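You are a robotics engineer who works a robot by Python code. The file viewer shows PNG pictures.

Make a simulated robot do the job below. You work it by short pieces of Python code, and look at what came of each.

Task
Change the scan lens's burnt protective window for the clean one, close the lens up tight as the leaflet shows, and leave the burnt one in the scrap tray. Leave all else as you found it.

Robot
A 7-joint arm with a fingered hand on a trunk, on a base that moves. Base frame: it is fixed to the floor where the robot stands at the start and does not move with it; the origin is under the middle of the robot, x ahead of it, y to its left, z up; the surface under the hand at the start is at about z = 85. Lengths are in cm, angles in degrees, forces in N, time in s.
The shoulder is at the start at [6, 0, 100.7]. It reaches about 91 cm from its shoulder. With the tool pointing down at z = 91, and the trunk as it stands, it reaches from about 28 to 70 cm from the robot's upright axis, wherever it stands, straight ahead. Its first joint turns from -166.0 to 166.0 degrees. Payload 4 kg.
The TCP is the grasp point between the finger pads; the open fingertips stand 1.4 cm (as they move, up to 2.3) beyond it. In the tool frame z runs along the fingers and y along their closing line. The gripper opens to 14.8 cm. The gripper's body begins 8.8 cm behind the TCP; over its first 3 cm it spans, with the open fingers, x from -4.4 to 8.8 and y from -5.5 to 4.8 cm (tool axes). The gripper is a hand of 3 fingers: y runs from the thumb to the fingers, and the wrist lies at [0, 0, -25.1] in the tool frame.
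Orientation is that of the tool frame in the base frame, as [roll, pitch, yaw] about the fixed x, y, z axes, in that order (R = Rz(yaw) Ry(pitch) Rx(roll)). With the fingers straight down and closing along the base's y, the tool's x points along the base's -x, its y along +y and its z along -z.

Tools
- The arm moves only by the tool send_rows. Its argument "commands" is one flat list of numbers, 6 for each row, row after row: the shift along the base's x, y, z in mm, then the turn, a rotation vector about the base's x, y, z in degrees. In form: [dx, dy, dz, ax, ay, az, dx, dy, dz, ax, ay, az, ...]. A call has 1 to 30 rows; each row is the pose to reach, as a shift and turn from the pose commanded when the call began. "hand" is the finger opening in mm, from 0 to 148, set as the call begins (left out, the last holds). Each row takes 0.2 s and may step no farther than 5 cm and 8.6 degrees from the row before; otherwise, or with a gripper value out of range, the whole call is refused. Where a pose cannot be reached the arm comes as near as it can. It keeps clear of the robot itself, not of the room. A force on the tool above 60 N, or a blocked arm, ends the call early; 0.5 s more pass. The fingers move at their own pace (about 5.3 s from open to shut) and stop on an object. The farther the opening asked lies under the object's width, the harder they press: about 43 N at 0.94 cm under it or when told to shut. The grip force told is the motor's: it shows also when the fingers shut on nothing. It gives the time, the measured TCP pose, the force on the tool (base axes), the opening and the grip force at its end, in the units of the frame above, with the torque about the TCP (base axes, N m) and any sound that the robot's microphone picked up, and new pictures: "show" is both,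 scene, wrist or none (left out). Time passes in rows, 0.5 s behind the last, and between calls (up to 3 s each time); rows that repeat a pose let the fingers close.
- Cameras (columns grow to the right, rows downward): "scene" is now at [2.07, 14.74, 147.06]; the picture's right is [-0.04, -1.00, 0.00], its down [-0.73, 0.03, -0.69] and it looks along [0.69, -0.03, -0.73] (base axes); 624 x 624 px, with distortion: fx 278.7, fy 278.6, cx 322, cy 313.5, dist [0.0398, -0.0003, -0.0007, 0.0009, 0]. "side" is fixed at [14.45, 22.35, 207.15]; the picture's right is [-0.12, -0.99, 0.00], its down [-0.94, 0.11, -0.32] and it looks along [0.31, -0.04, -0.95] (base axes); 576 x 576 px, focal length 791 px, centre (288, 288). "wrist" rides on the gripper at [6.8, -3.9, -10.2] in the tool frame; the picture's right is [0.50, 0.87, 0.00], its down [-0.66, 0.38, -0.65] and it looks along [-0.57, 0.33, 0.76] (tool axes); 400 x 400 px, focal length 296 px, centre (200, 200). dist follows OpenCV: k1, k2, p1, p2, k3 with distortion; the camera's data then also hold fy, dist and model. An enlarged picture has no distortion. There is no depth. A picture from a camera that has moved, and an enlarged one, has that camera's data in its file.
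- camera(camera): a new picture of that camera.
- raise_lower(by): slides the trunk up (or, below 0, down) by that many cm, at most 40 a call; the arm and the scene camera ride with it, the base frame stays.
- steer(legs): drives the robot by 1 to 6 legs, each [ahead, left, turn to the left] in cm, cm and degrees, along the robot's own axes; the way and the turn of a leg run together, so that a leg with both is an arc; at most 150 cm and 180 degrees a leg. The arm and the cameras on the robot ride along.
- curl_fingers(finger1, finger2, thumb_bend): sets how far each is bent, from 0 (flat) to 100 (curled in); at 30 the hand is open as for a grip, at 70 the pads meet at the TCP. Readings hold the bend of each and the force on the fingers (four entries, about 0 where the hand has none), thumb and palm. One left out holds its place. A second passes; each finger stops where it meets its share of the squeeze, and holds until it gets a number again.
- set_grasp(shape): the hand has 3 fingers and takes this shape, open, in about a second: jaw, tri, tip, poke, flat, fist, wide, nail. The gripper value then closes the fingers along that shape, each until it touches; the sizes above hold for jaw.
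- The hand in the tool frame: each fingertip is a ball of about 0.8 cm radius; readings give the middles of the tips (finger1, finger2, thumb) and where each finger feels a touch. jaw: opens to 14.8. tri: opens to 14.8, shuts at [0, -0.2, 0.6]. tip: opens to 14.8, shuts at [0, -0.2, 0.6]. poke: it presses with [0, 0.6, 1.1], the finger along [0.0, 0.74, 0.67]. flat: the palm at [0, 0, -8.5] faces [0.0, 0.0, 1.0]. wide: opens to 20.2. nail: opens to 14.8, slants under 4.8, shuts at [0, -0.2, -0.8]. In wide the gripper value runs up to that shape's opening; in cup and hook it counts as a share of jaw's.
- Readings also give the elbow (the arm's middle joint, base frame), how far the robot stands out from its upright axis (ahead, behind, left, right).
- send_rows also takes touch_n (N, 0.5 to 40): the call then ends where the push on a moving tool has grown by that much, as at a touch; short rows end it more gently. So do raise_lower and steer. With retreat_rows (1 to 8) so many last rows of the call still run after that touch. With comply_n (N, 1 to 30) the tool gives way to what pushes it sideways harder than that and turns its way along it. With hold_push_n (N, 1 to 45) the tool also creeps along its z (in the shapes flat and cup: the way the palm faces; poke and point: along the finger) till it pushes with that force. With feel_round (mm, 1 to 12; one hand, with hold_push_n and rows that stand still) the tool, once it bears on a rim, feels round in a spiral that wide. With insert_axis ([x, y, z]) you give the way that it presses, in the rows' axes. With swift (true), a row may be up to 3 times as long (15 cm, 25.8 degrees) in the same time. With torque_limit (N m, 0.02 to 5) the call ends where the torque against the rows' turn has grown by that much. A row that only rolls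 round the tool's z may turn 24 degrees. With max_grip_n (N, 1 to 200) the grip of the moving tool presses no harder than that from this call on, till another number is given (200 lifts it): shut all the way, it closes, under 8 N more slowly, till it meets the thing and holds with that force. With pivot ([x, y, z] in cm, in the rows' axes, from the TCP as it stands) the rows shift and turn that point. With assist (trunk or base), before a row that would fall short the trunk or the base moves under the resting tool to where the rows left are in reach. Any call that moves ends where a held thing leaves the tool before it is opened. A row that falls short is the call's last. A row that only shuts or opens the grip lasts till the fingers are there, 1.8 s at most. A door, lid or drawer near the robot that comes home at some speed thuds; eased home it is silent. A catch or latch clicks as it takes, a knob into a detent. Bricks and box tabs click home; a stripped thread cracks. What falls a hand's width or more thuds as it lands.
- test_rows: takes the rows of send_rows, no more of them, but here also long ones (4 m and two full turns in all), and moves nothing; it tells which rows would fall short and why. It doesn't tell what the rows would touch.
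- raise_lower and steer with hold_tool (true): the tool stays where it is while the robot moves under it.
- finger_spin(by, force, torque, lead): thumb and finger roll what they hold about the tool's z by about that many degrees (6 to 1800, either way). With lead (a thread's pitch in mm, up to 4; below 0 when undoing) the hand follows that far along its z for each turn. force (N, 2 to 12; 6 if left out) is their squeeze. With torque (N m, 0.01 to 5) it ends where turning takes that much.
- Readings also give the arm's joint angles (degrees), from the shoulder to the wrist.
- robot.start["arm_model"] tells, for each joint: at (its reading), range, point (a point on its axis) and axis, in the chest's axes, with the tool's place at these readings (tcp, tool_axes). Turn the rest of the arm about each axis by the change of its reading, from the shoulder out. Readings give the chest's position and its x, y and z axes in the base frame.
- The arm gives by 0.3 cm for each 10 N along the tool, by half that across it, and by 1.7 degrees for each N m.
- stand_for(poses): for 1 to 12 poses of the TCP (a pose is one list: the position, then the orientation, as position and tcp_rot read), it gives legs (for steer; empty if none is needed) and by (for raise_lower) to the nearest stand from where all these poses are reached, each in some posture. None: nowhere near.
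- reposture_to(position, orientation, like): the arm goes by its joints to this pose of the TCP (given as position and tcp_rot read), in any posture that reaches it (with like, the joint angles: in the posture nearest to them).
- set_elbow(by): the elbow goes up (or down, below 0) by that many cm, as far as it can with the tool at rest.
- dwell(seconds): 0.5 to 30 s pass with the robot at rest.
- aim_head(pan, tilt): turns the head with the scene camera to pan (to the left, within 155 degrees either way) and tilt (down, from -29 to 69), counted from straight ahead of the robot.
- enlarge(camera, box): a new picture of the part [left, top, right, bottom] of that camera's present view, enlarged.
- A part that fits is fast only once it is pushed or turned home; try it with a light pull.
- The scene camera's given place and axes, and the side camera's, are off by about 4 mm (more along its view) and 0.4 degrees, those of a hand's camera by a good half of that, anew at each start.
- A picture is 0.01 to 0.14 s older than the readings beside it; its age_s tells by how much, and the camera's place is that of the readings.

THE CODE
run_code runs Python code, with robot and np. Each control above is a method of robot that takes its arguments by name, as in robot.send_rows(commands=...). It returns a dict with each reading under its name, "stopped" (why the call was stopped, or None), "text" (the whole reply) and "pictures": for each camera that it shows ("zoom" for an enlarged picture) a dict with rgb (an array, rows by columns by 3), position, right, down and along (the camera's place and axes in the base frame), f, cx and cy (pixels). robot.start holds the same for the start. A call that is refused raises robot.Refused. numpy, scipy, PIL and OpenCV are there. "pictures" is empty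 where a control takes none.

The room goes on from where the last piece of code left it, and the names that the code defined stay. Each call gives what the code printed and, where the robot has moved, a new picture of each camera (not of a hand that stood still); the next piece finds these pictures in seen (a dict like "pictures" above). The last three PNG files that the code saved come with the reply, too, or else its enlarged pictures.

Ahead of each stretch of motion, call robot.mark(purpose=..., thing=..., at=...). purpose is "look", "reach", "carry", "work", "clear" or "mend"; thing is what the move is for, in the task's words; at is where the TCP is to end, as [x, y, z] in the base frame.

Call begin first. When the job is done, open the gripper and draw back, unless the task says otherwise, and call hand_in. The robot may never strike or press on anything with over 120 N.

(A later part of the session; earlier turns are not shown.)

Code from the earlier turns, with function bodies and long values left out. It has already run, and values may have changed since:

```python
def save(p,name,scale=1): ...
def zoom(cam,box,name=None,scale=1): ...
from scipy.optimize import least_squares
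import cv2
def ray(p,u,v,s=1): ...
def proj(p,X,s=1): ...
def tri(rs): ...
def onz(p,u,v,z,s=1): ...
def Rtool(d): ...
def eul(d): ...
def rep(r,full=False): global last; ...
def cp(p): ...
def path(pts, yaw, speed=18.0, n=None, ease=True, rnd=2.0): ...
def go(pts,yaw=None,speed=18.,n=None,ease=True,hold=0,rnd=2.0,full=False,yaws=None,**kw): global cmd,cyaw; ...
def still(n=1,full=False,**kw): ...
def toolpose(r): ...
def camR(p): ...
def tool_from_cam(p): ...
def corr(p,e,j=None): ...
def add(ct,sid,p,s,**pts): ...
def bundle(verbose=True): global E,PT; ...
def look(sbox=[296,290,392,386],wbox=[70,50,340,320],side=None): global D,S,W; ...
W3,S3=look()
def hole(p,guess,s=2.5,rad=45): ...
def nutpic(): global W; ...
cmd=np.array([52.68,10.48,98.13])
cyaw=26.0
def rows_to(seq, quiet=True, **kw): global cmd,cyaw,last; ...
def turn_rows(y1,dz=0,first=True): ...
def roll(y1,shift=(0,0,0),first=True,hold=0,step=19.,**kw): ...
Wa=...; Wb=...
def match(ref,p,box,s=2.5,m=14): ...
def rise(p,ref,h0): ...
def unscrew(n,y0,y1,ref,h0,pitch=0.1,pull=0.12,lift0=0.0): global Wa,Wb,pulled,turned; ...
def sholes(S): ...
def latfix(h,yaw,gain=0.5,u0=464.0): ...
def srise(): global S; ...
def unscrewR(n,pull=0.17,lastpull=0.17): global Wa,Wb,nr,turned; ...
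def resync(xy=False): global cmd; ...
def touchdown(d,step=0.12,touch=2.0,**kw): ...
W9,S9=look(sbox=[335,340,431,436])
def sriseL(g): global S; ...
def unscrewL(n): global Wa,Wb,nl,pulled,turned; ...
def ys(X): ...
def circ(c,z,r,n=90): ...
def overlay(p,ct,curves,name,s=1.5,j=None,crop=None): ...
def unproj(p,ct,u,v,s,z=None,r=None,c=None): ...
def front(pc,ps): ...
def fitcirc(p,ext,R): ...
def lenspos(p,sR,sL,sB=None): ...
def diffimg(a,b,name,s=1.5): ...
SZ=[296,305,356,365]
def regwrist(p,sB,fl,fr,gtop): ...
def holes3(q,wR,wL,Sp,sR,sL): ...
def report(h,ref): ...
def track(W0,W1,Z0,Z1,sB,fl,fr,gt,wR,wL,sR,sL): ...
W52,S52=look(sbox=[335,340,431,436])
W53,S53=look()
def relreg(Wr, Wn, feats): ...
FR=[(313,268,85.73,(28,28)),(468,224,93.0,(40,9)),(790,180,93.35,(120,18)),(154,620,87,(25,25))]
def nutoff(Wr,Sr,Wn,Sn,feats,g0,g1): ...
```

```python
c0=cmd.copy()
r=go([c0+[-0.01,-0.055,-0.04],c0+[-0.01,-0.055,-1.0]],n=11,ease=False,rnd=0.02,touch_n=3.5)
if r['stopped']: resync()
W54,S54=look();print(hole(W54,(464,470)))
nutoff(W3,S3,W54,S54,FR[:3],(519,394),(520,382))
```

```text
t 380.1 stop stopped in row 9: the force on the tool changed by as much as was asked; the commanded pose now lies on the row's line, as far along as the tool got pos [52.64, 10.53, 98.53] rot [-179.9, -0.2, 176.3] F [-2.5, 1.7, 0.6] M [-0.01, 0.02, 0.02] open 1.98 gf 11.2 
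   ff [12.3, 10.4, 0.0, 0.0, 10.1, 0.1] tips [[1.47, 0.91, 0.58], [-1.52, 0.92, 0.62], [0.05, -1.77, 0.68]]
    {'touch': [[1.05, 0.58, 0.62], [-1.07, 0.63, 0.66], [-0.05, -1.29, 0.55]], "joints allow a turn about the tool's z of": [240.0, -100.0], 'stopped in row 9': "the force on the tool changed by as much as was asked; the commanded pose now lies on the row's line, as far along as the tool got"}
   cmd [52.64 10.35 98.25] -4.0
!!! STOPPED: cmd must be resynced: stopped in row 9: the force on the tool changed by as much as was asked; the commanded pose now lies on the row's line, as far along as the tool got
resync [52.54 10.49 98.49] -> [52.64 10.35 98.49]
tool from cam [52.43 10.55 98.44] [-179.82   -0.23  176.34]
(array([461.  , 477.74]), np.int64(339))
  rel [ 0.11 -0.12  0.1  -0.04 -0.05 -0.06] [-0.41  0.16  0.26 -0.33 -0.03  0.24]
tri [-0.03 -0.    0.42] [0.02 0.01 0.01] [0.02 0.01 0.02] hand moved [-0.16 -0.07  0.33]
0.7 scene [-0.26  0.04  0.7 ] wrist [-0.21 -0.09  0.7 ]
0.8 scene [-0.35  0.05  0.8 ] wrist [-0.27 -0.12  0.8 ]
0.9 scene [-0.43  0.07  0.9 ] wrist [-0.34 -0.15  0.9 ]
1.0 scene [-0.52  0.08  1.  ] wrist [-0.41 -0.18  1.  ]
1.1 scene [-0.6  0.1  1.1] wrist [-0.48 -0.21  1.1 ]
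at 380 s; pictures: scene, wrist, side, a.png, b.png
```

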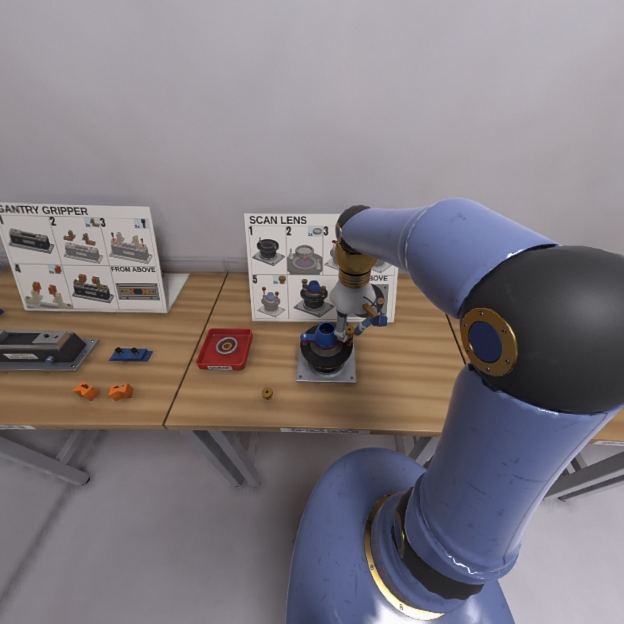

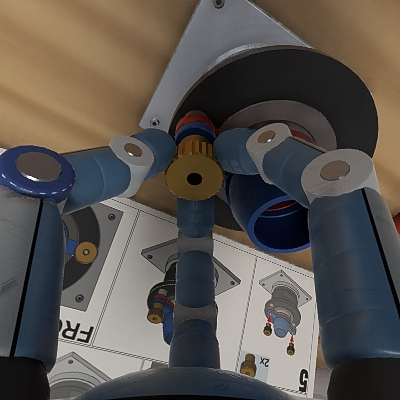

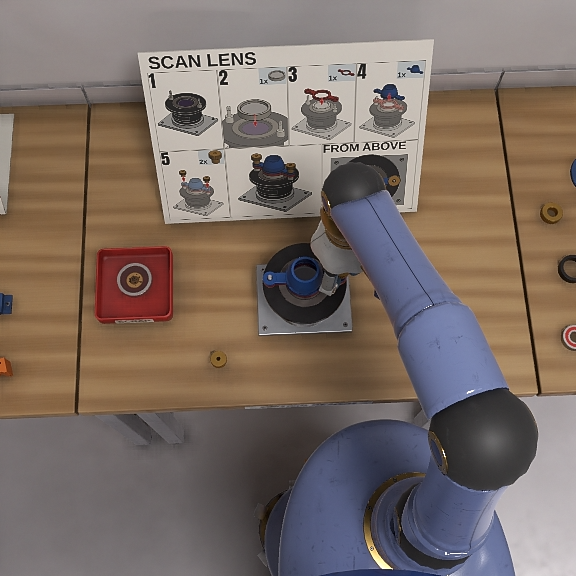

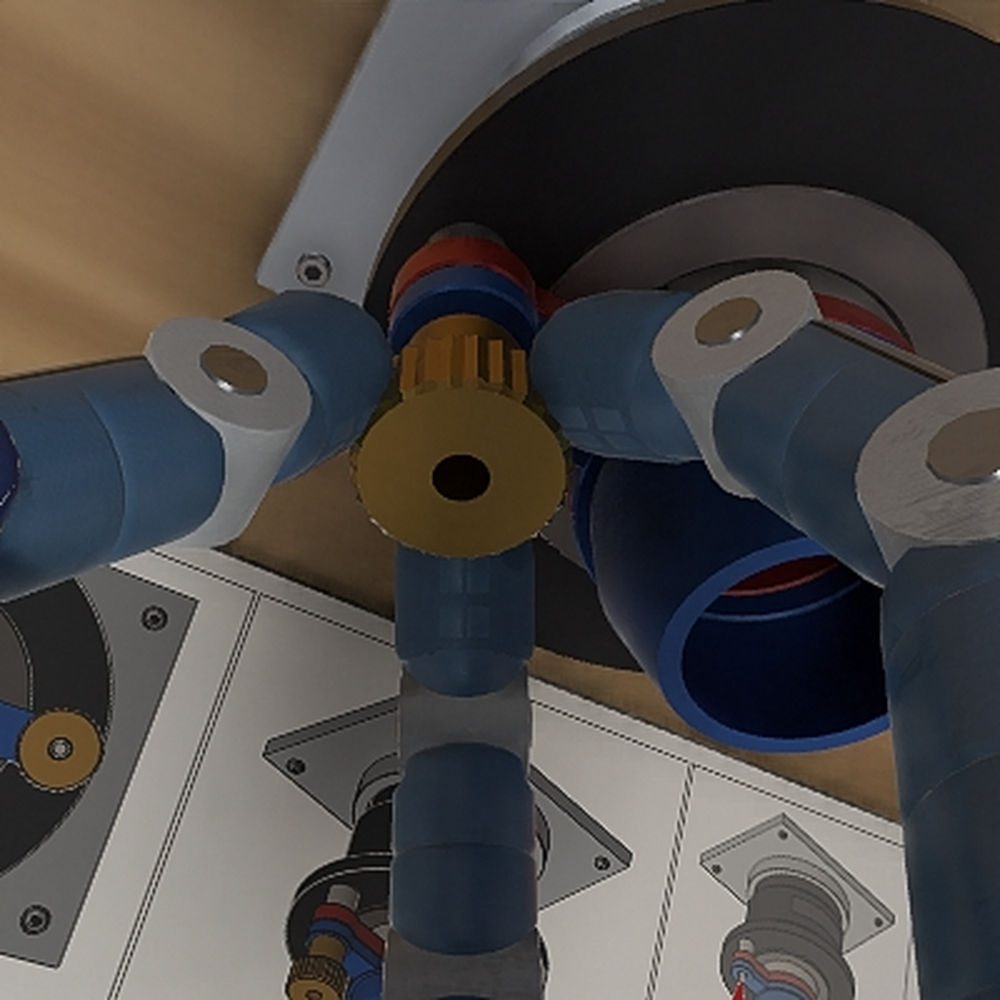

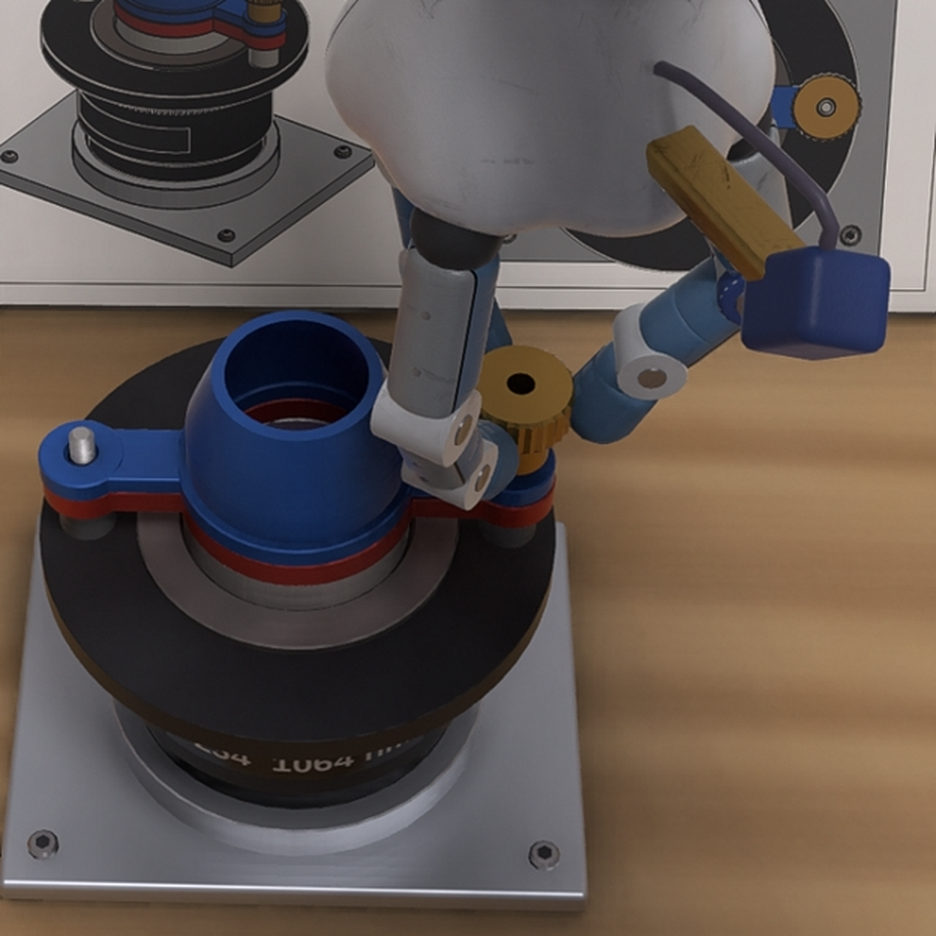

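```python
robot.mark(purpose='work',thing='right thumb nut (screw on)',at=[52.62,10.4,98.2])
def sriseR(g):
    global S
    S=zoom('scene',[296,290,392,386]);a=hole(S,(519.5,394.5-27*g),1.5,22)[0]
    d=match(S3,S,(500,820,580,890),s=1.5,m=5)
    return (394.57-(a[1]-d[1]))/27.2,a[0]-d[0]
r=roll(-31,first=False,shift=(-0.04,0.03,-0.1),step=9);turned=27
h=nutpic();nr,u=sriseR(0.4);print(h,nr,u)
pushed=0.17
def screwR(n,push=0.0,stop_at=0.03):
    global turned,nr,Wa,Wb,pushed
    h=nutpic()
    for i in range(n):
        half=24.5+9*max(nr,0);y1=-2.5+half;y0=-2.5-half
        r=roll(y1,shift=latfix(h,cyaw,0.35)+[0,0,pushed],hand=33);pushed=0
        h=nutpic();Wa=W;print('      open hole',h)
        if r['stopped'] or max(r['finger forces'])>3: break
        st=cyaw-y0;pushed=push
        r=roll(y0,shift=latfix(h,cyaw,0.25)+[0,0,-push-0.1*st/360],hand=0,max_grip_n=12);turned+=st
        h=nutpic();Wb=W;nr,u=sriseR(nr);print('      turned',round(turned),'hole',h,'rise',round(nr,3),round(u,1),'z',round(cmd[2],3))
        if r['stopped'] or 'sound' in r['text'] or abs(r['moment'][2])>0.13 or nr<stop_at: print('check');break
    save(W,'a.png',2.5);save(S,'b.png',1.5)
if not r['stopped']: screwR(4,push=0.1)
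```

```text
t381.1 pos[52.68, 10.53, 98.53] yaw149.2 F[-2.3, -0.2, -0.7] M[-0.03, 0.05, -0.01] op1.98 ff[11.7, 9.8, 11.8]  
[460.22 476.31] 0.3900734178032169 519.9077495688118
t383.2 pos[52.52, 10.38, 98.7] yaw-154.3 F[0.2, 1.7, -0.3] M[-0.03, 0.02, 0.01] op3.26 ff[0.0, 0.1, 0.1]  
      open hole [470.64 474.94]
t385.0 pos[52.65, 10.32, 98.54] yaw149.3 F[-0.3, -1.8, -0.1] M[-0.03, 0.03, 0.06] op2.18 ff[10.1, 10.1, 11.0]  
      turned 83 hole [470.63 474.73] rise 0.373 520.1 z 98.44
t387.1 pos[52.69, 10.42, 98.62] yaw-154.3 F[-0.2, 0.7, 0.1] M[0.02, 0.03, -0.02] op3.23 ff[0.1, 0.1, 0.0]  
      open hole [470.16 472.69]
t389.1 pos[52.49, 10.36, 98.7] yaw149.7 F[-1.3, -2.3, -0.4] M[0.0, 0.01, 0.01] op2.21 ff[9.8, 10.4, 11.5]  
      turned 139 hole [464.2  477.27] rise 0.356 519.9 z 98.424
t391.2 pos[52.53, 10.34, 98.56] yaw-154.6 F[-1.3, 0.6, -0.3] M[-0.01, -0.02, 0.02] op3.22 ff[0.0, 0.0, 0.0]  
      open hole [466.75 473.33]
t393.1 pos[52.57, 10.3, 98.67] yaw149.6 F[-0.6, -2.8, 0.5] M[-0.03, 0.02, 0.03] op2.12 ff[9.4, 10.0, 12.2]  
      turned 194 hole [467.28 477.3 ] rise 0.335 519.6 z 98.409
t395.2 pos[52.54, 10.45, 98.48] yaw-154.8 F[-0.6, -0.6, 0.3] M[0.05, -0.02, 0.02] op3.15 ff[0.1, 0.0, 0.0]  
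      open hole [463.65 470.79]
t397.1 pos[52.51, 10.41, 98.35] yaw149.9 F[0.3, -2.4, 0.6] M[-0.01, 0.0, 0.01] op2.04 ff[11.2, 10.2, 13.2]  
      turned 249 hole [462.07 475.84] rise 0.316 519.7 z 98.394
at 397 s; pictures: scene, wrist, side, a.png, b.png
```

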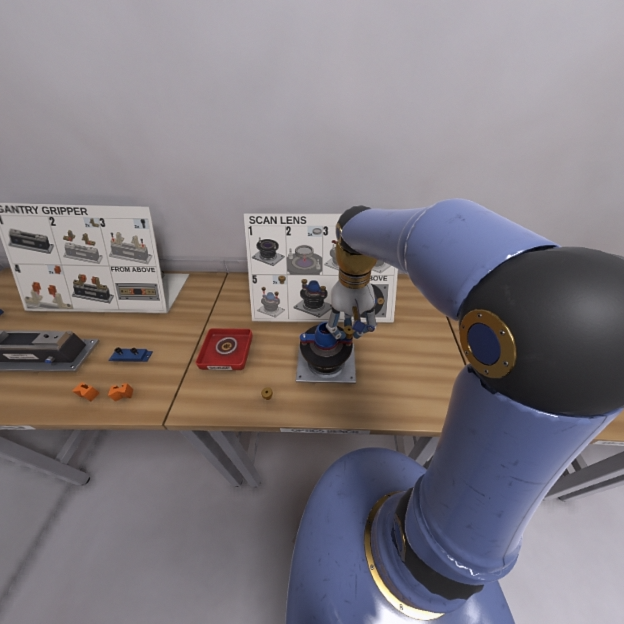

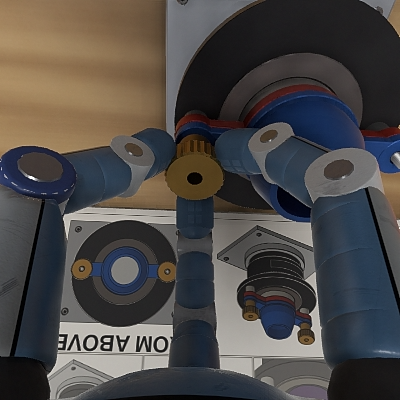

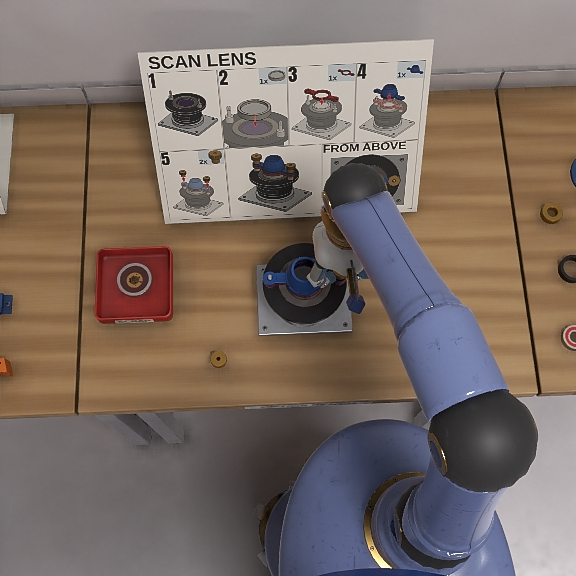

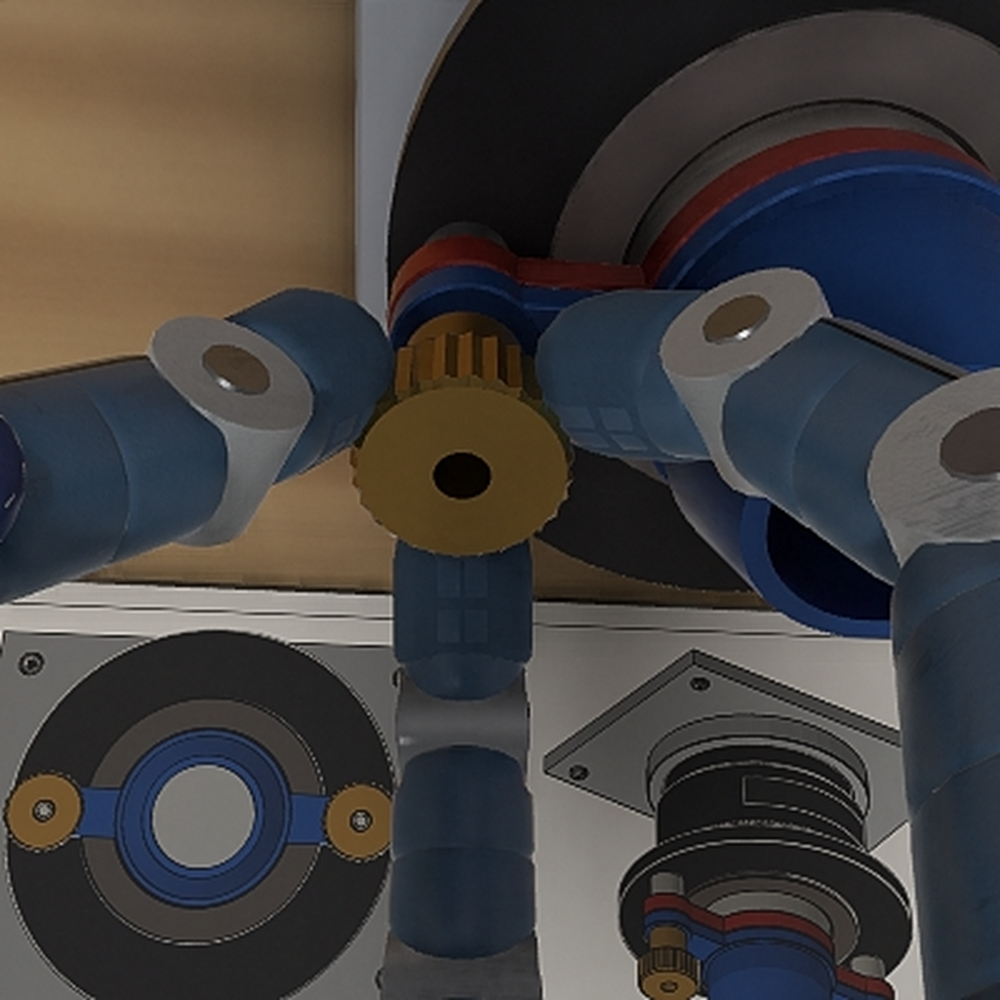

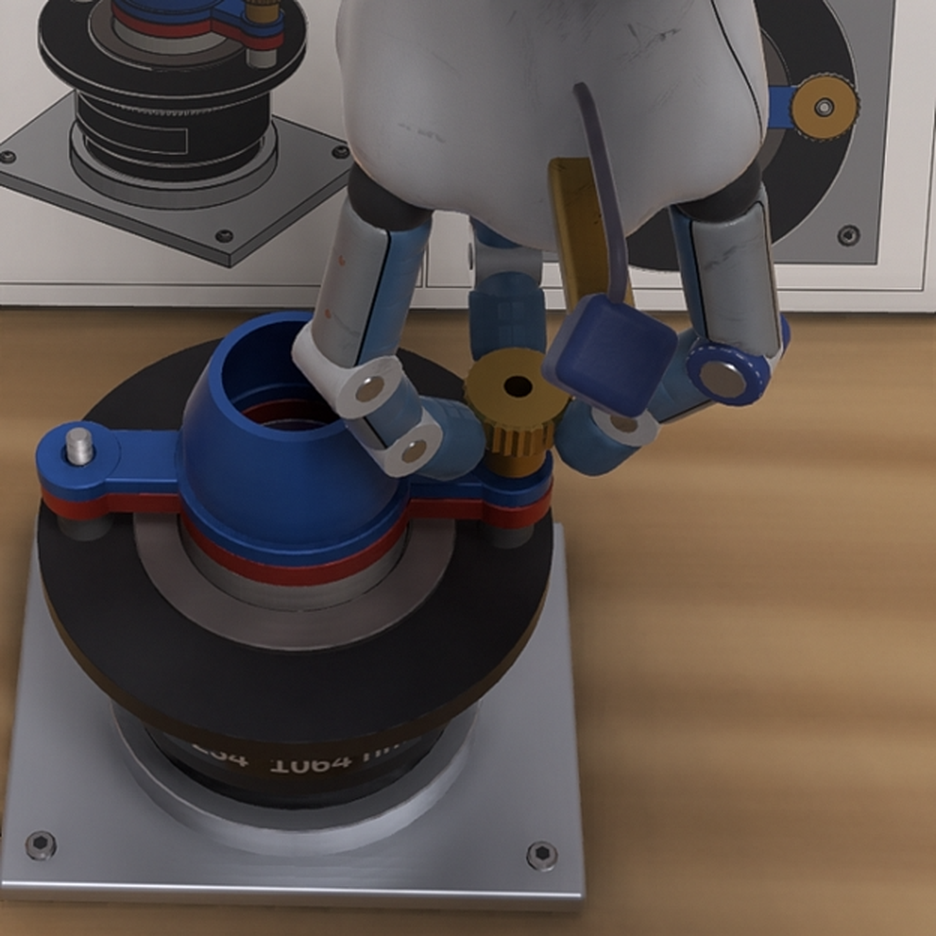

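```python
def screwR(n,push=0.0,stop_at=0.035):
    global turned,nr,Wa,Wb,pushed
    h=nutpic()
    for i in range(n):
        half=24.5+9*max(nr,0);y1=-2.5+half;y0=-2.5-half
        r=roll(y1,shift=latfix(h,cyaw,0.35)+[0,0,pushed],hand=33);pushed=0
        h=nutpic();Wa=W;print('      open hole',h)
        if r['stopped'] or max(r['finger forces'])>3: break
        st=cyaw-y0;pushed=push
        r=roll(y0,shift=latfix(h,cyaw,0.25)+[0,0,-push-0.1*st/360],hand=0,max_grip_n=12);turned+=st
        h=nutpic();Wb=W;nr,u=sriseR(nr);print('      turned',round(turned),'hole',h,'rise',round(nr,3),round(u,1),'z',round(cmd[2],3))
        if r['stopped'] or 'sound' in r['text'] or abs(r['moment'][2])>0.13 or nr<stop_at or turned>1290: print('check');break
    save(W,'a.png',2.5);save(S,'b.png',1.5)
screwR(22)
```

```text
t399.2 pos[52.58, 10.4, 98.44] yaw-155.0 F[-0.2, -1.2, 0.1] M[0.0, -0.01, -0.02] op3.31 ff[0.0, 0.1, 0.1]  
      open hole [463.35 475.29]
t401.7 pos[52.61, 10.4, 98.47] yaw150.2 F[0.2, -0.3, -1.5] M[-0.01, 0.01, 0.05] op2.22 ff[7.2, 6.5, 6.6]  
      turned 304 hole [457.33 473.75] rise 0.312 519.9 z 98.478
t404.2 pos[52.5, 10.41, 98.63] yaw-155.2 F[0.7, -0.1, -0.3] M[-0.01, -0.01, -0.02] op3.19 ff[0.0, 0.0, 0.0]  
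      open hole [464.13 470.79]
t406.1 pos[52.52, 10.41, 98.42] yaw150.1 F[0.2, -0.5, 0.3] M[-0.01, 0.05, 0.03] op2.18 ff[10.4, 9.9, 10.4]  
      turned 358 hole [460.99 476.85] rise 0.295 519.8 z 98.463
t408.2 pos[52.54, 10.45, 98.45] yaw-155.2 F[-0.1, -0.1, -0.6] M[0.0, 0.0, -0.01] op3.24 ff[0.1, 0.3, 0.0]  
      open hole [464.17 472.09]
t410.1 pos[52.55, 10.44, 98.4] yaw150.4 F[-0.1, -1.2, -0.4] M[-0.01, 0.02, 0.02] op2.08 ff[10.5, 9.2, 10.3]  
      turned 413 hole [458.83 475.11] rise 0.278 519.9 z 98.448
t412.3 pos[52.51, 10.4, 98.62] yaw-155.6 F[0.7, 0.3, 0.2] M[0.02, 0.0, 0.01] op3.42 ff[0.1, 0.0, 0.0]  
      open hole [463.44 468.9 ]
t414.2 pos[52.54, 10.48, 98.44] yaw150.4 F[0.2, -0.3, -0.4] M[0.0, 0.02, 0.03] op2.26 ff[10.0, 9.3, 9.6]  
      turned 467 hole [460.94 475.3 ] rise 0.262 519.7 z 98.433
t416.3 pos[52.57, 10.45, 98.44] yaw-155.4 F[-0.6, -0.2, -1.4] M[0.01, -0.03, -0.02] op3.36 ff[0.0, 0.0, 0.0]  
      open hole [467.45 475.52]
t418.4 pos[52.6, 10.46, 98.47] yaw150.7 F[-0.3, -1.6, -0.5] M[-0.02, 0.02, 0.01] op2.12 ff[10.6, 9.2, 11.5]  
      turned 521 hole [466.48 476.56] rise 0.251 519.6 z 98.418
t420.5 pos[52.64, 10.45, 98.53] yaw-155.4 F[0.1, 0.5, -0.5] M[0.0, -0.01, 0.0] op3.35 ff[0.0, 0.0, 0.1]  
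      open hole [460.35 471.63]
t422.7 pos[52.63, 10.34, 98.58] yaw150.5 F[-0.3, 0.4, -0.2] M[0.01, -0.01, 0.03] op2.1 ff[8.9, 9.3, 9.8]  
      turned 574 hole [465.55 471.3 ] rise 0.231 519.8 z 98.403
t424.7 pos[52.66, 10.38, 98.57] yaw-155.8 F[0.2, 0.3, -0.4] M[0.04, -0.01, 0.01] op3.1 ff[0.0, 0.0, 0.1]  
      open hole [468.14 471.32]
t426.6 pos[52.49, 10.39, 98.31] yaw150.8 F[-0.4, -2.9, -0.4] M[-0.02, 0.03, 0.04] op2.01 ff[10.1, 10.0, 12.8]  
      turned 627 hole [464.96 474.68] rise 0.219 519.4 z 98.389
t428.6 pos[52.63, 10.36, 98.52] yaw-155.8 F[0.8, -0.1, -0.3] M[-0.01, -0.01, 0.02] op3.13 ff[0.1, 0.0, 0.0]  
      open hole [468.78 473.68]
t430.5 pos[52.59, 10.33, 98.47] yaw150.8 F[-0.6, -4.2, 0.9] M[-0.03, 0.01, 0.02] op2.24 ff[9.5, 9.9, 11.5]  
      turned 680 hole [467.27 475.12] rise 0.197 519.4 z 98.374
t432.7 pos[52.64, 10.49, 98.33] yaw-156.2 F[0.5, 0.2, -0.5] M[0.0, 0.01, -0.02] op3.29 ff[0.0, 0.0, 0.0]  
      open hole [465.37 470.05]
t434.7 pos[52.54, 10.44, 98.39] yaw151.2 F[0.4, -1.3, 0.1] M[0.0, -0.02, 0.05] op2.09 ff[9.6, 8.9, 10.6]  
      turned 733 hole [465.34 472.66] rise 0.199 519.4 z 98.359
t437.0 pos[52.62, 10.44, 98.44] yaw-156.3 F[-0.2, -0.2, 0.3] M[-0.01, 0.02, 0.02] op3.31 ff[0.0, 0.1, 0.0]  
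      open hole [463.46 470.51]
t439.1 pos[52.47, 10.3, 98.43] yaw151.0 F[1.0, -2.8, 1.0] M[-0.05, 0.01, 0.02] op2.05 ff[9.3, 9.1, 12.4]  
      turned 785 hole [465.87 474.25] rise 0.184 519.1 z 98.345
t441.2 pos[52.45, 10.32, 98.43] yaw-156.2 F[-0.2, -0.3, -0.6] M[-0.01, 0.0, -0.04] op3.23 ff[0.1, 0.0, 0.0]  
      open hole [464.25 476.32]
t443.1 pos[52.45, 10.33, 98.38] yaw151.4 F[0.0, 0.1, 1.4] M[0.01, 0.02, 0.02] op2.18 ff[10.3, 10.4, 10.5]  
      turned 838 hole [462.1  477.93] rise 0.161 519.6 z 98.33
t445.4 pos[52.49, 10.33, 98.51] yaw-156.5 F[-0.1, -0.3, -0.3] M[-0.02, 0.02, 0.0] op3.21 ff[0.0, 0.1, 0.0]  
      open hole [467.71 471.05]
t447.2 pos[52.64, 10.41, 98.38] yaw151.5 F[-1.2, -2.7, -0.7] M[-0.04, 0.03, 0.03] op2.28 ff[10.3, 9.4, 11.4]  
      turned 889 hole [463.87 471.71] rise 0.148 519.2 z 98.316
t449.3 pos[52.59, 10.44, 98.37] yaw-156.3 F[0.8, 0.2, -0.3] M[-0.01, -0.01, -0.03] op3.25 ff[0.0, 0.0, 0.0]  
      open hole [463.82 470.99]
t451.7 pos[52.61, 10.4, 98.35] yaw151.9 F[-0.3, -0.7, -0.7] M[-0.01, 0.0, 0.03] op2.1 ff[9.6, 9.4, 10.9]  
      turned 941 hole [461.79 470.92] rise 0.137 519.5 z 98.301
t453.8 pos[52.6, 10.55, 98.6] yaw-156.6 F[-0.1, 0.4, -0.1] M[0.01, -0.01, 0.0] op3.2 ff[0.0, 0.1, 0.1]  
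      open hole [463.68 461.66]
t455.7 pos[52.61, 10.3, 98.4] yaw151.6 F[0.0, -2.2, 0.9] M[-0.02, 0.02, 0.02] op2.02 ff[10.6, 10.9, 12.9]  
      turned 993 hole [462.11 467.46] rise 0.115 519.2 z 98.287
t458.3 pos[52.63, 10.31, 98.36] yaw-157.2 F[-0.1, -1.0, 0.5] M[0.01, 0.0, 0.03] op3.24 ff[0.1, 0.0, 0.0]  
      open hole [466.3  469.03]
t460.3 pos[52.58, 10.33, 98.37] yaw152.1 F[0.3, -1.5, -0.1] M[-0.05, 0.0, 0.05] op2.1 ff[10.4, 10.1, 11.5]  
      turned 1044 hole [468.23 472.16] rise 0.108 519.2 z 98.273
t462.4 pos[52.43, 10.42, 98.34] yaw-156.8 F[0.0, -0.5, 0.4] M[0.02, -0.01, -0.02] op3.25 ff[0.0, 0.1, 0.0]  
      open hole [460.02 468.06]
t464.5 pos[52.56, 10.42, 98.24] yaw152.0 F[-0.9, -1.5, -0.2] M[-0.03, 0.04, 0.03] op2.04 ff[10.9, 10.1, 12.2]  
      turned 1095 hole [465.88 472.76] rise 0.087 519.1 z 98.259
t466.6 pos[52.6, 10.39, 98.45] yaw-157.1 F[-0.1, -0.3, 0.1] M[0.02, 0.0, -0.01] op3.2 ff[0.0, 0.0, 0.0]  
      open hole [464.34 467.04]
t468.5 pos[52.47, 10.34, 98.35] yaw152.0 F[0.7, -0.7, 0.6] M[0.0, -0.04, 0.02] op2.06 ff[12.0, 11.4, 12.7]  
      turned 1145 hole [465.79 473.18] rise 0.081 519.1 z 98.245
t470.6 pos[52.48, 10.49, 98.47] yaw-156.9 F[-0.9, -1.1, 0.7] M[0.0, -0.01, -0.04] op3.42 ff[0.0, 0.0, 0.1]  
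      open hole [458.88 470.92]
t472.7 pos[52.49, 10.45, 98.32] yaw152.2 F[0.3, -0.2, -0.1] M[-0.03, -0.05, 0.01] op2.32 ff[10.8, 10.0, 11.0]  
      turned 1196 hole [459.74 473.76] rise 0.064 519.4 z 98.231
t474.7 pos[52.53, 10.42, 98.31] yaw-157.4 F[0.2, -0.4, -0.4] M[-0.01, -0.01, -0.02] op3.32 ff[0.0, 0.1, 0.1]  
      open hole [465.78 472.34]
t477.0 pos[52.51, 10.43, 98.29] yaw152.4 F[0.8, 0.2, 0.0] M[0.04, -0.02, 0.0] op2.26 ff[8.3, 7.2, 7.0]  
      turned 1246 hole [461.17 473.85] rise 0.051 519.3 z 98.217
t479.1 pos[52.69, 10.26, 98.47] yaw-157.2 F[0.5, -0.9, 0.0] M[-0.05, -0.04, 0.04] op3.44 ff[0.0, 0.1, 0.0]  
      open hole [469.75 467.77]
t481.5 pos[52.59, 10.35, 98.39] yaw152.6 F[-0.4, 0.2, 0.6] M[0.02, 0.0, 0.03] op2.37 ff[10.4, 10.1, 9.7]  
      turned 1296 hole [467.74 470.17] rise 0.037 519.0 z 98.203
check
at 482 s; pictures: scene, wrist, side, a.png, b.png
```

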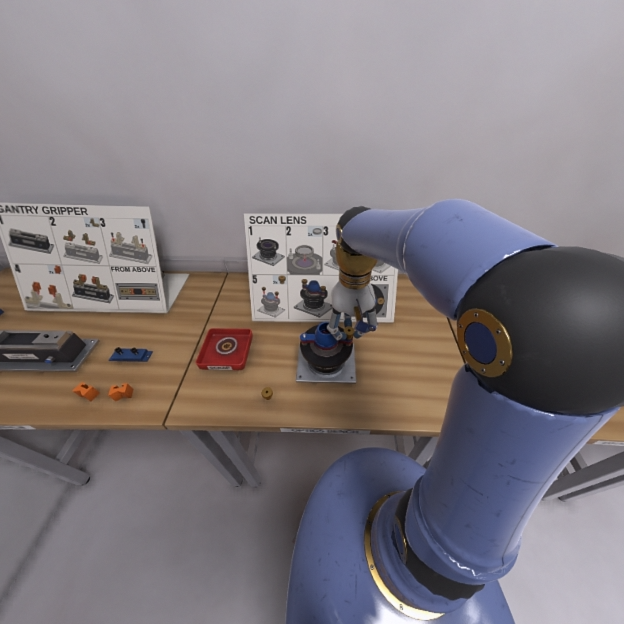

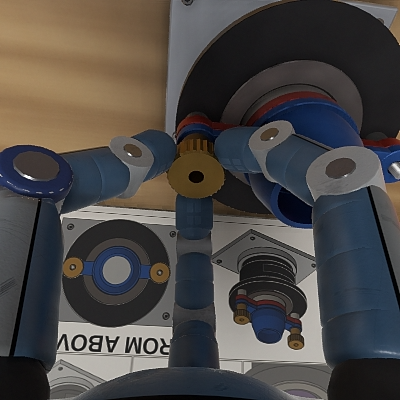

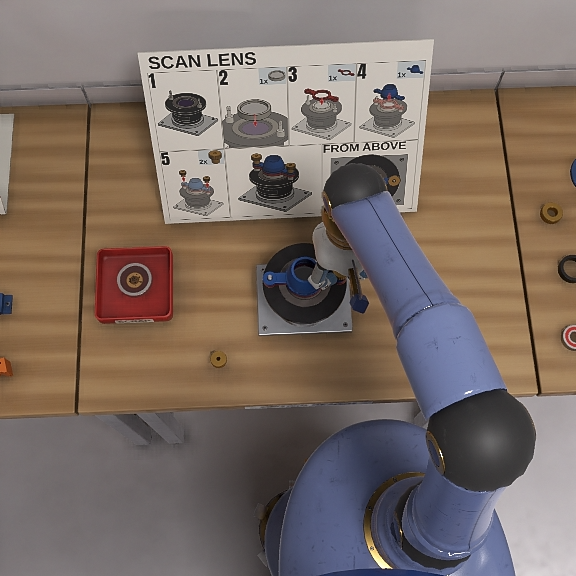

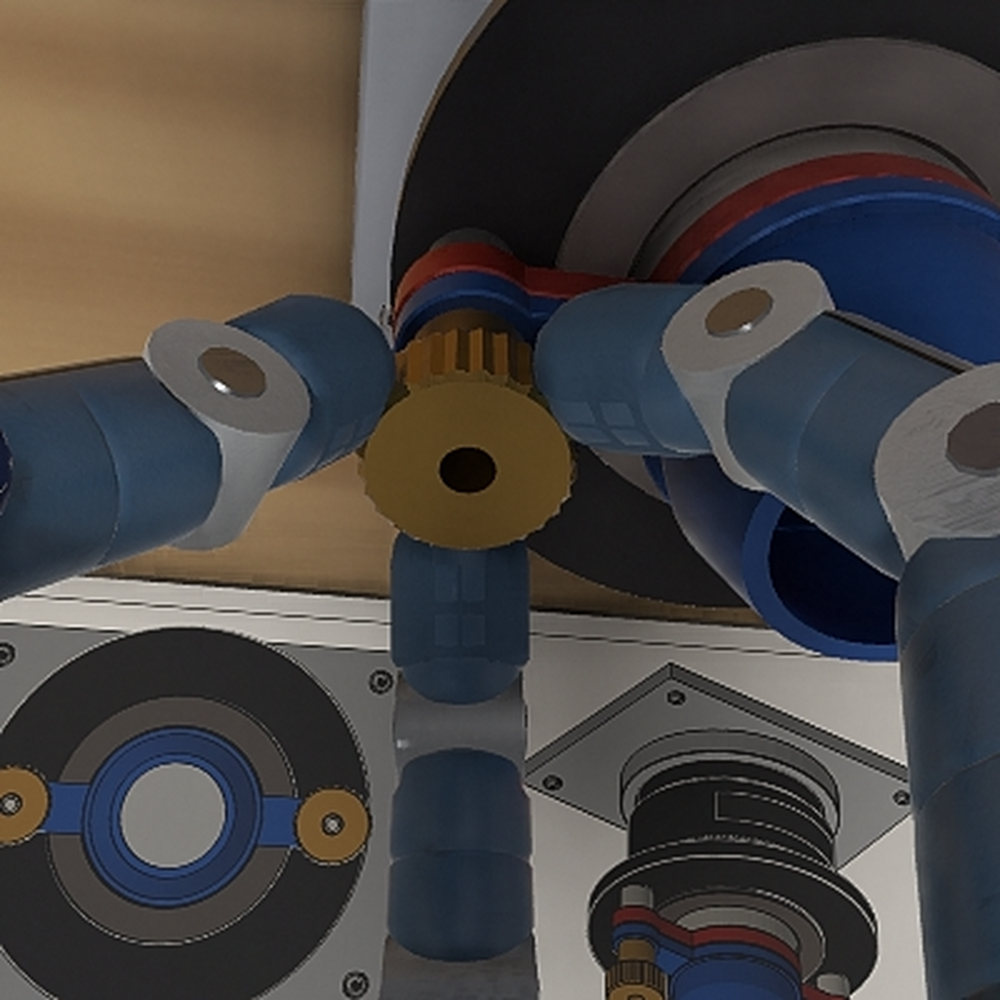

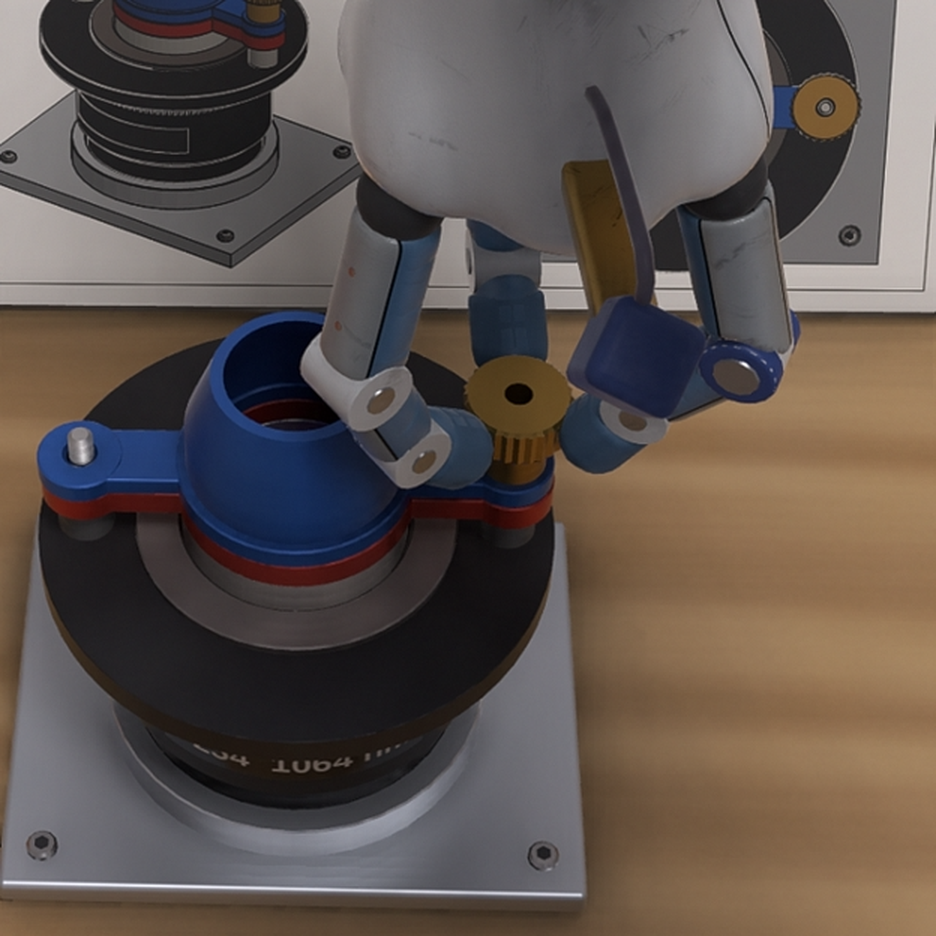

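```python
p=robot.camera(camera='scene')['pictures']['scene'];save(p,'a.png',1.5)
p=robot.camera(camera='side')['pictures']['side'];save(p,'b.png',1.5)
```

```text
at 482 s; pictures: a.png, b.png
```

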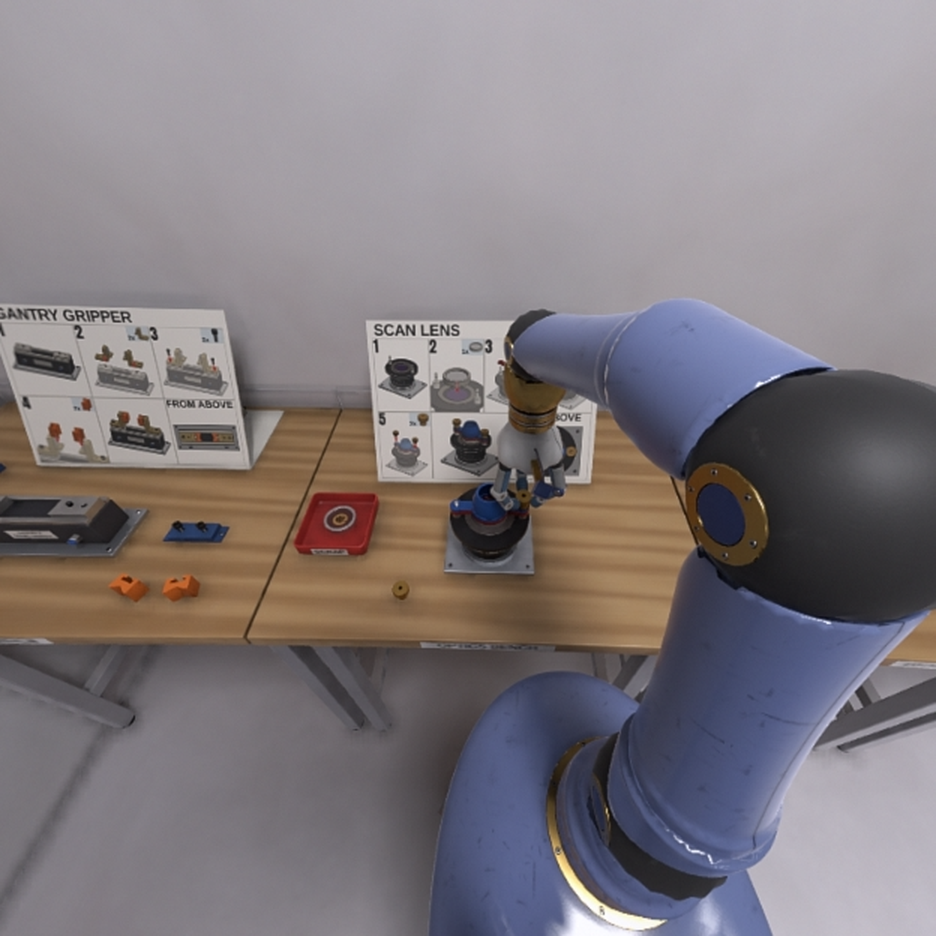

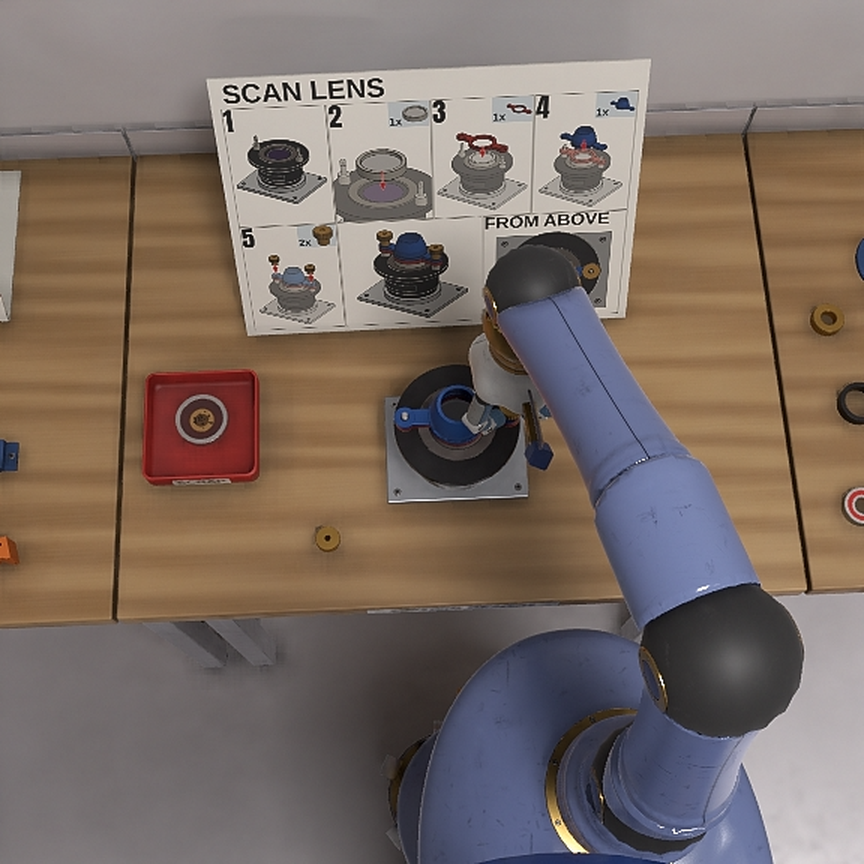

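```python
def yaw_now():
    return (last['tcp_rot'][2]-180+180)%360-180
def finR(n,tl=0.2,grip=14,step=12.5):
    global turned,nr,cyaw
    h=nutpic()
    for i in range(n):
        half=24.5;y1=-2.5+half;y0=-2.5-half
        r=roll(y1,shift=latfix(h,cyaw,0.35),hand=33)
        h=nutpic();print('      open hole',h)
        if r['stopped'] or max(r['finger forces'])>3: break
        ys=cyaw
        r=roll(y0,shift=latfix(h,cyaw,0.25)+[0,0,-0.012],hand=0,max_grip_n=grip,step=step,torque_limit=tl)
        if r['stopped']: cyaw=yaw_now()
        turned+=ys-cyaw
        h=nutpic();nr,u=sriseR(nr);print('      turned',round(turned),'hole',h,'rise',round(nr,3),round(u,1),'z',round(cmd[2],3),'yaw',cyaw)
        if r['stopped'] or 'sound' in r['text'] or abs(r['moment'][2])>0.1: print(r['text']);break
    save(W,'a.png',2.5);save(S,'b.png',1.5)
robot.mark(purpose='work',thing='right thumb nut',at=[52.6,10.35,98.2])
finR(3)
```

```text
t483.6 pos[52.55, 10.44, 98.41] yaw-157.7 F[-0.2, -0.6, -0.5] M[0.01, -0.01, 0.0] op3.39 ff[0.0, 0.0, 0.1]  
      open hole [464.36 467.74]
t485.9 pos[52.57, 10.4, 98.33] yaw152.7 F[0.5, -0.3, 1.0] M[-0.03, 0.01, 0.04] op2.26 ff[10.7, 9.5, 10.4]  
      turned 1345 hole [460.76 469.21] rise 0.03 519.3 z 98.191 yaw -27.0
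t487.8 pos[52.59, 10.34, 98.31] yaw-157.8 F[0.2, -0.1, -0.1] M[0.02, 0.03, -0.02] op3.44 ff[0.0, 0.0, 0.0]  
      open hole [464.23 476.3 ]
t490.8 pos[52.63, 10.33, 98.33] yaw153.1 F[-3.9, -0.7, -2.6] M[-0.03, 0.03, 0.01] op2.16 ff[11.9, 9.9, 12.8]  
      turned 1394 hole [465.2  469.92] rise 0.014 519.3 z 98.179 yaw -27.0
t493.0 pos[52.68, 10.39, 98.49] yaw-158.1 F[-0.3, 0.8, -0.5] M[0.01, 0.0, -0.02] op3.19 ff[0.0, 0.0, 0.0]  
      open hole [469.2  464.21]
t495.1 pos[52.54, 10.27, 98.36] yaw152.9 F[-0.9, -1.8, -0.1] M[-0.02, 0.0, 0.04] op1.97 ff[12.5, 11.1, 13.4]  
      turned 1443 hole [467.31 466.79] rise -0.0 518.9 z 98.167 yaw -27.0
at 495 s; pictures: scene, wrist, side, a.png, b.png
```

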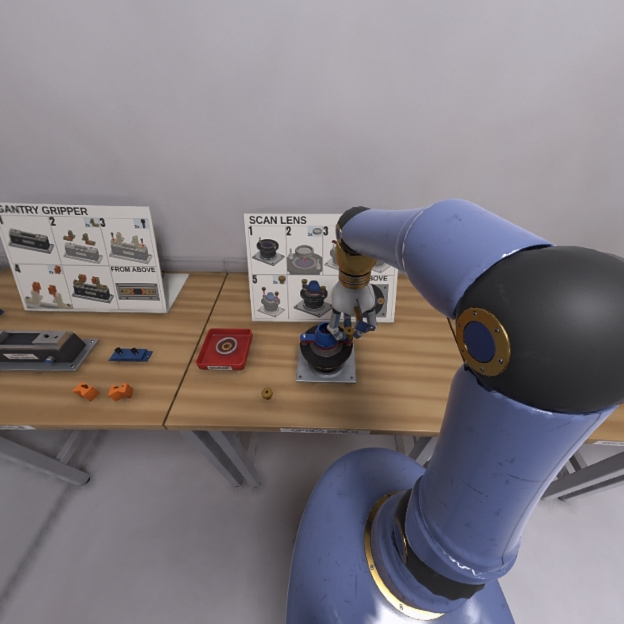

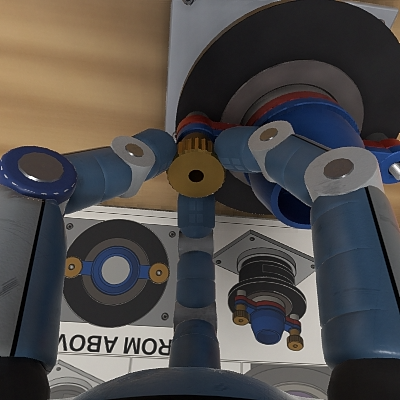

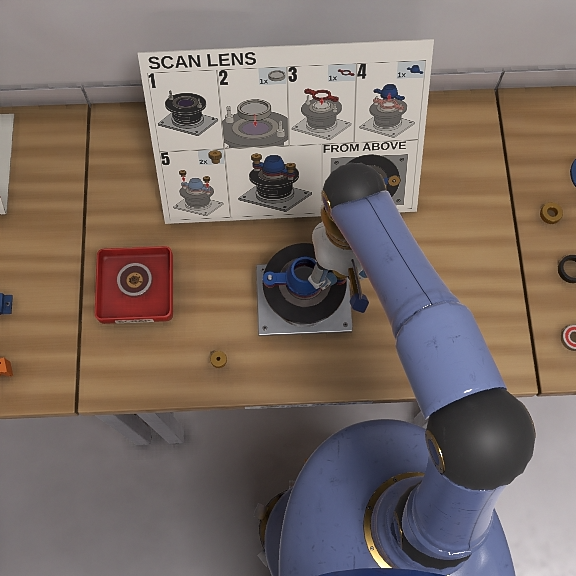

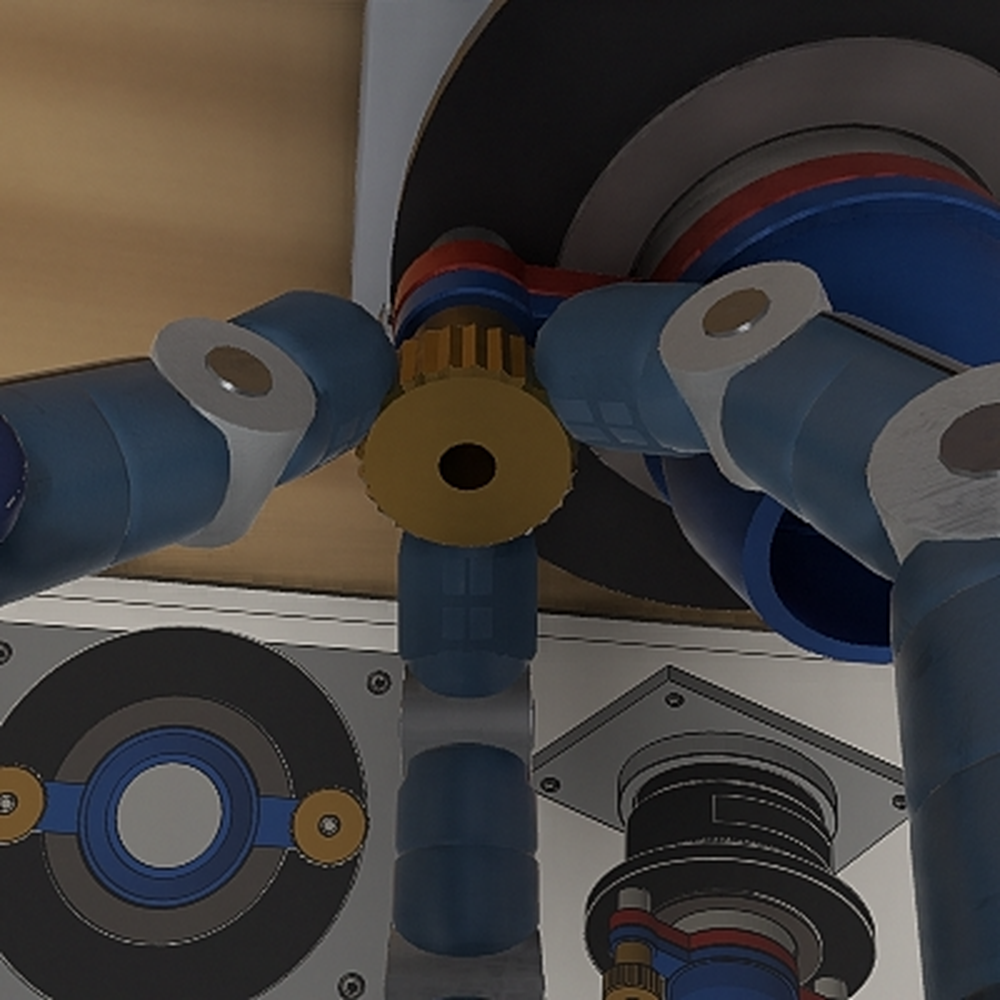

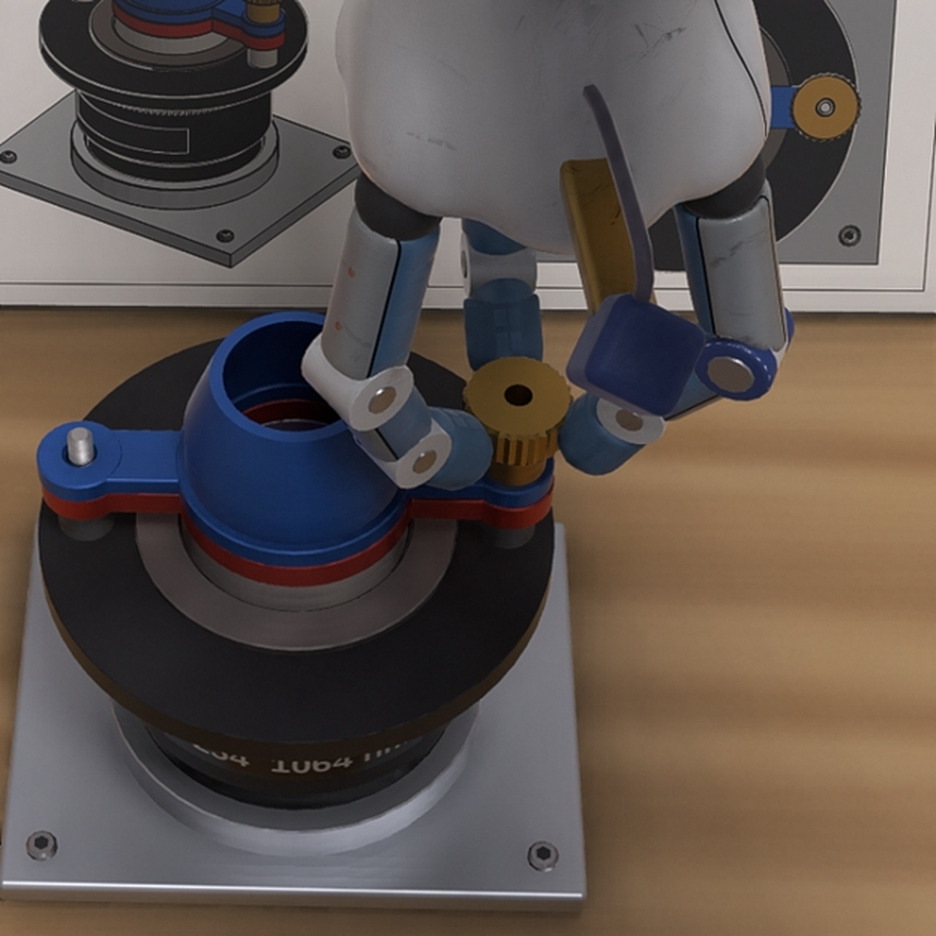

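```python
finR(1,tl=0.2,grip=14,step=10)
```

```text
t497.8 pos[52.58, 10.41, 98.3] yaw-158.1 F[0.0, 0.1, 0.5] M[-0.02, -0.01, -0.01] op3.22 ff[0.0, 0.0, 0.0]  
      open hole [464.06 469.47]
t500.3 pos[52.65, 10.39, 98.24] yaw152.8 F[0.0, -1.3, 0.5] M[-0.02, -0.01, 0.04] op1.99 ff[8.8, 9.1, 9.7]  
      turned 1492 hole [465.95 471.79] rise -0.018 519.0 z 98.155 yaw -27.0
at 500 s; pictures: scene, wrist, side, a.png, b.png
```

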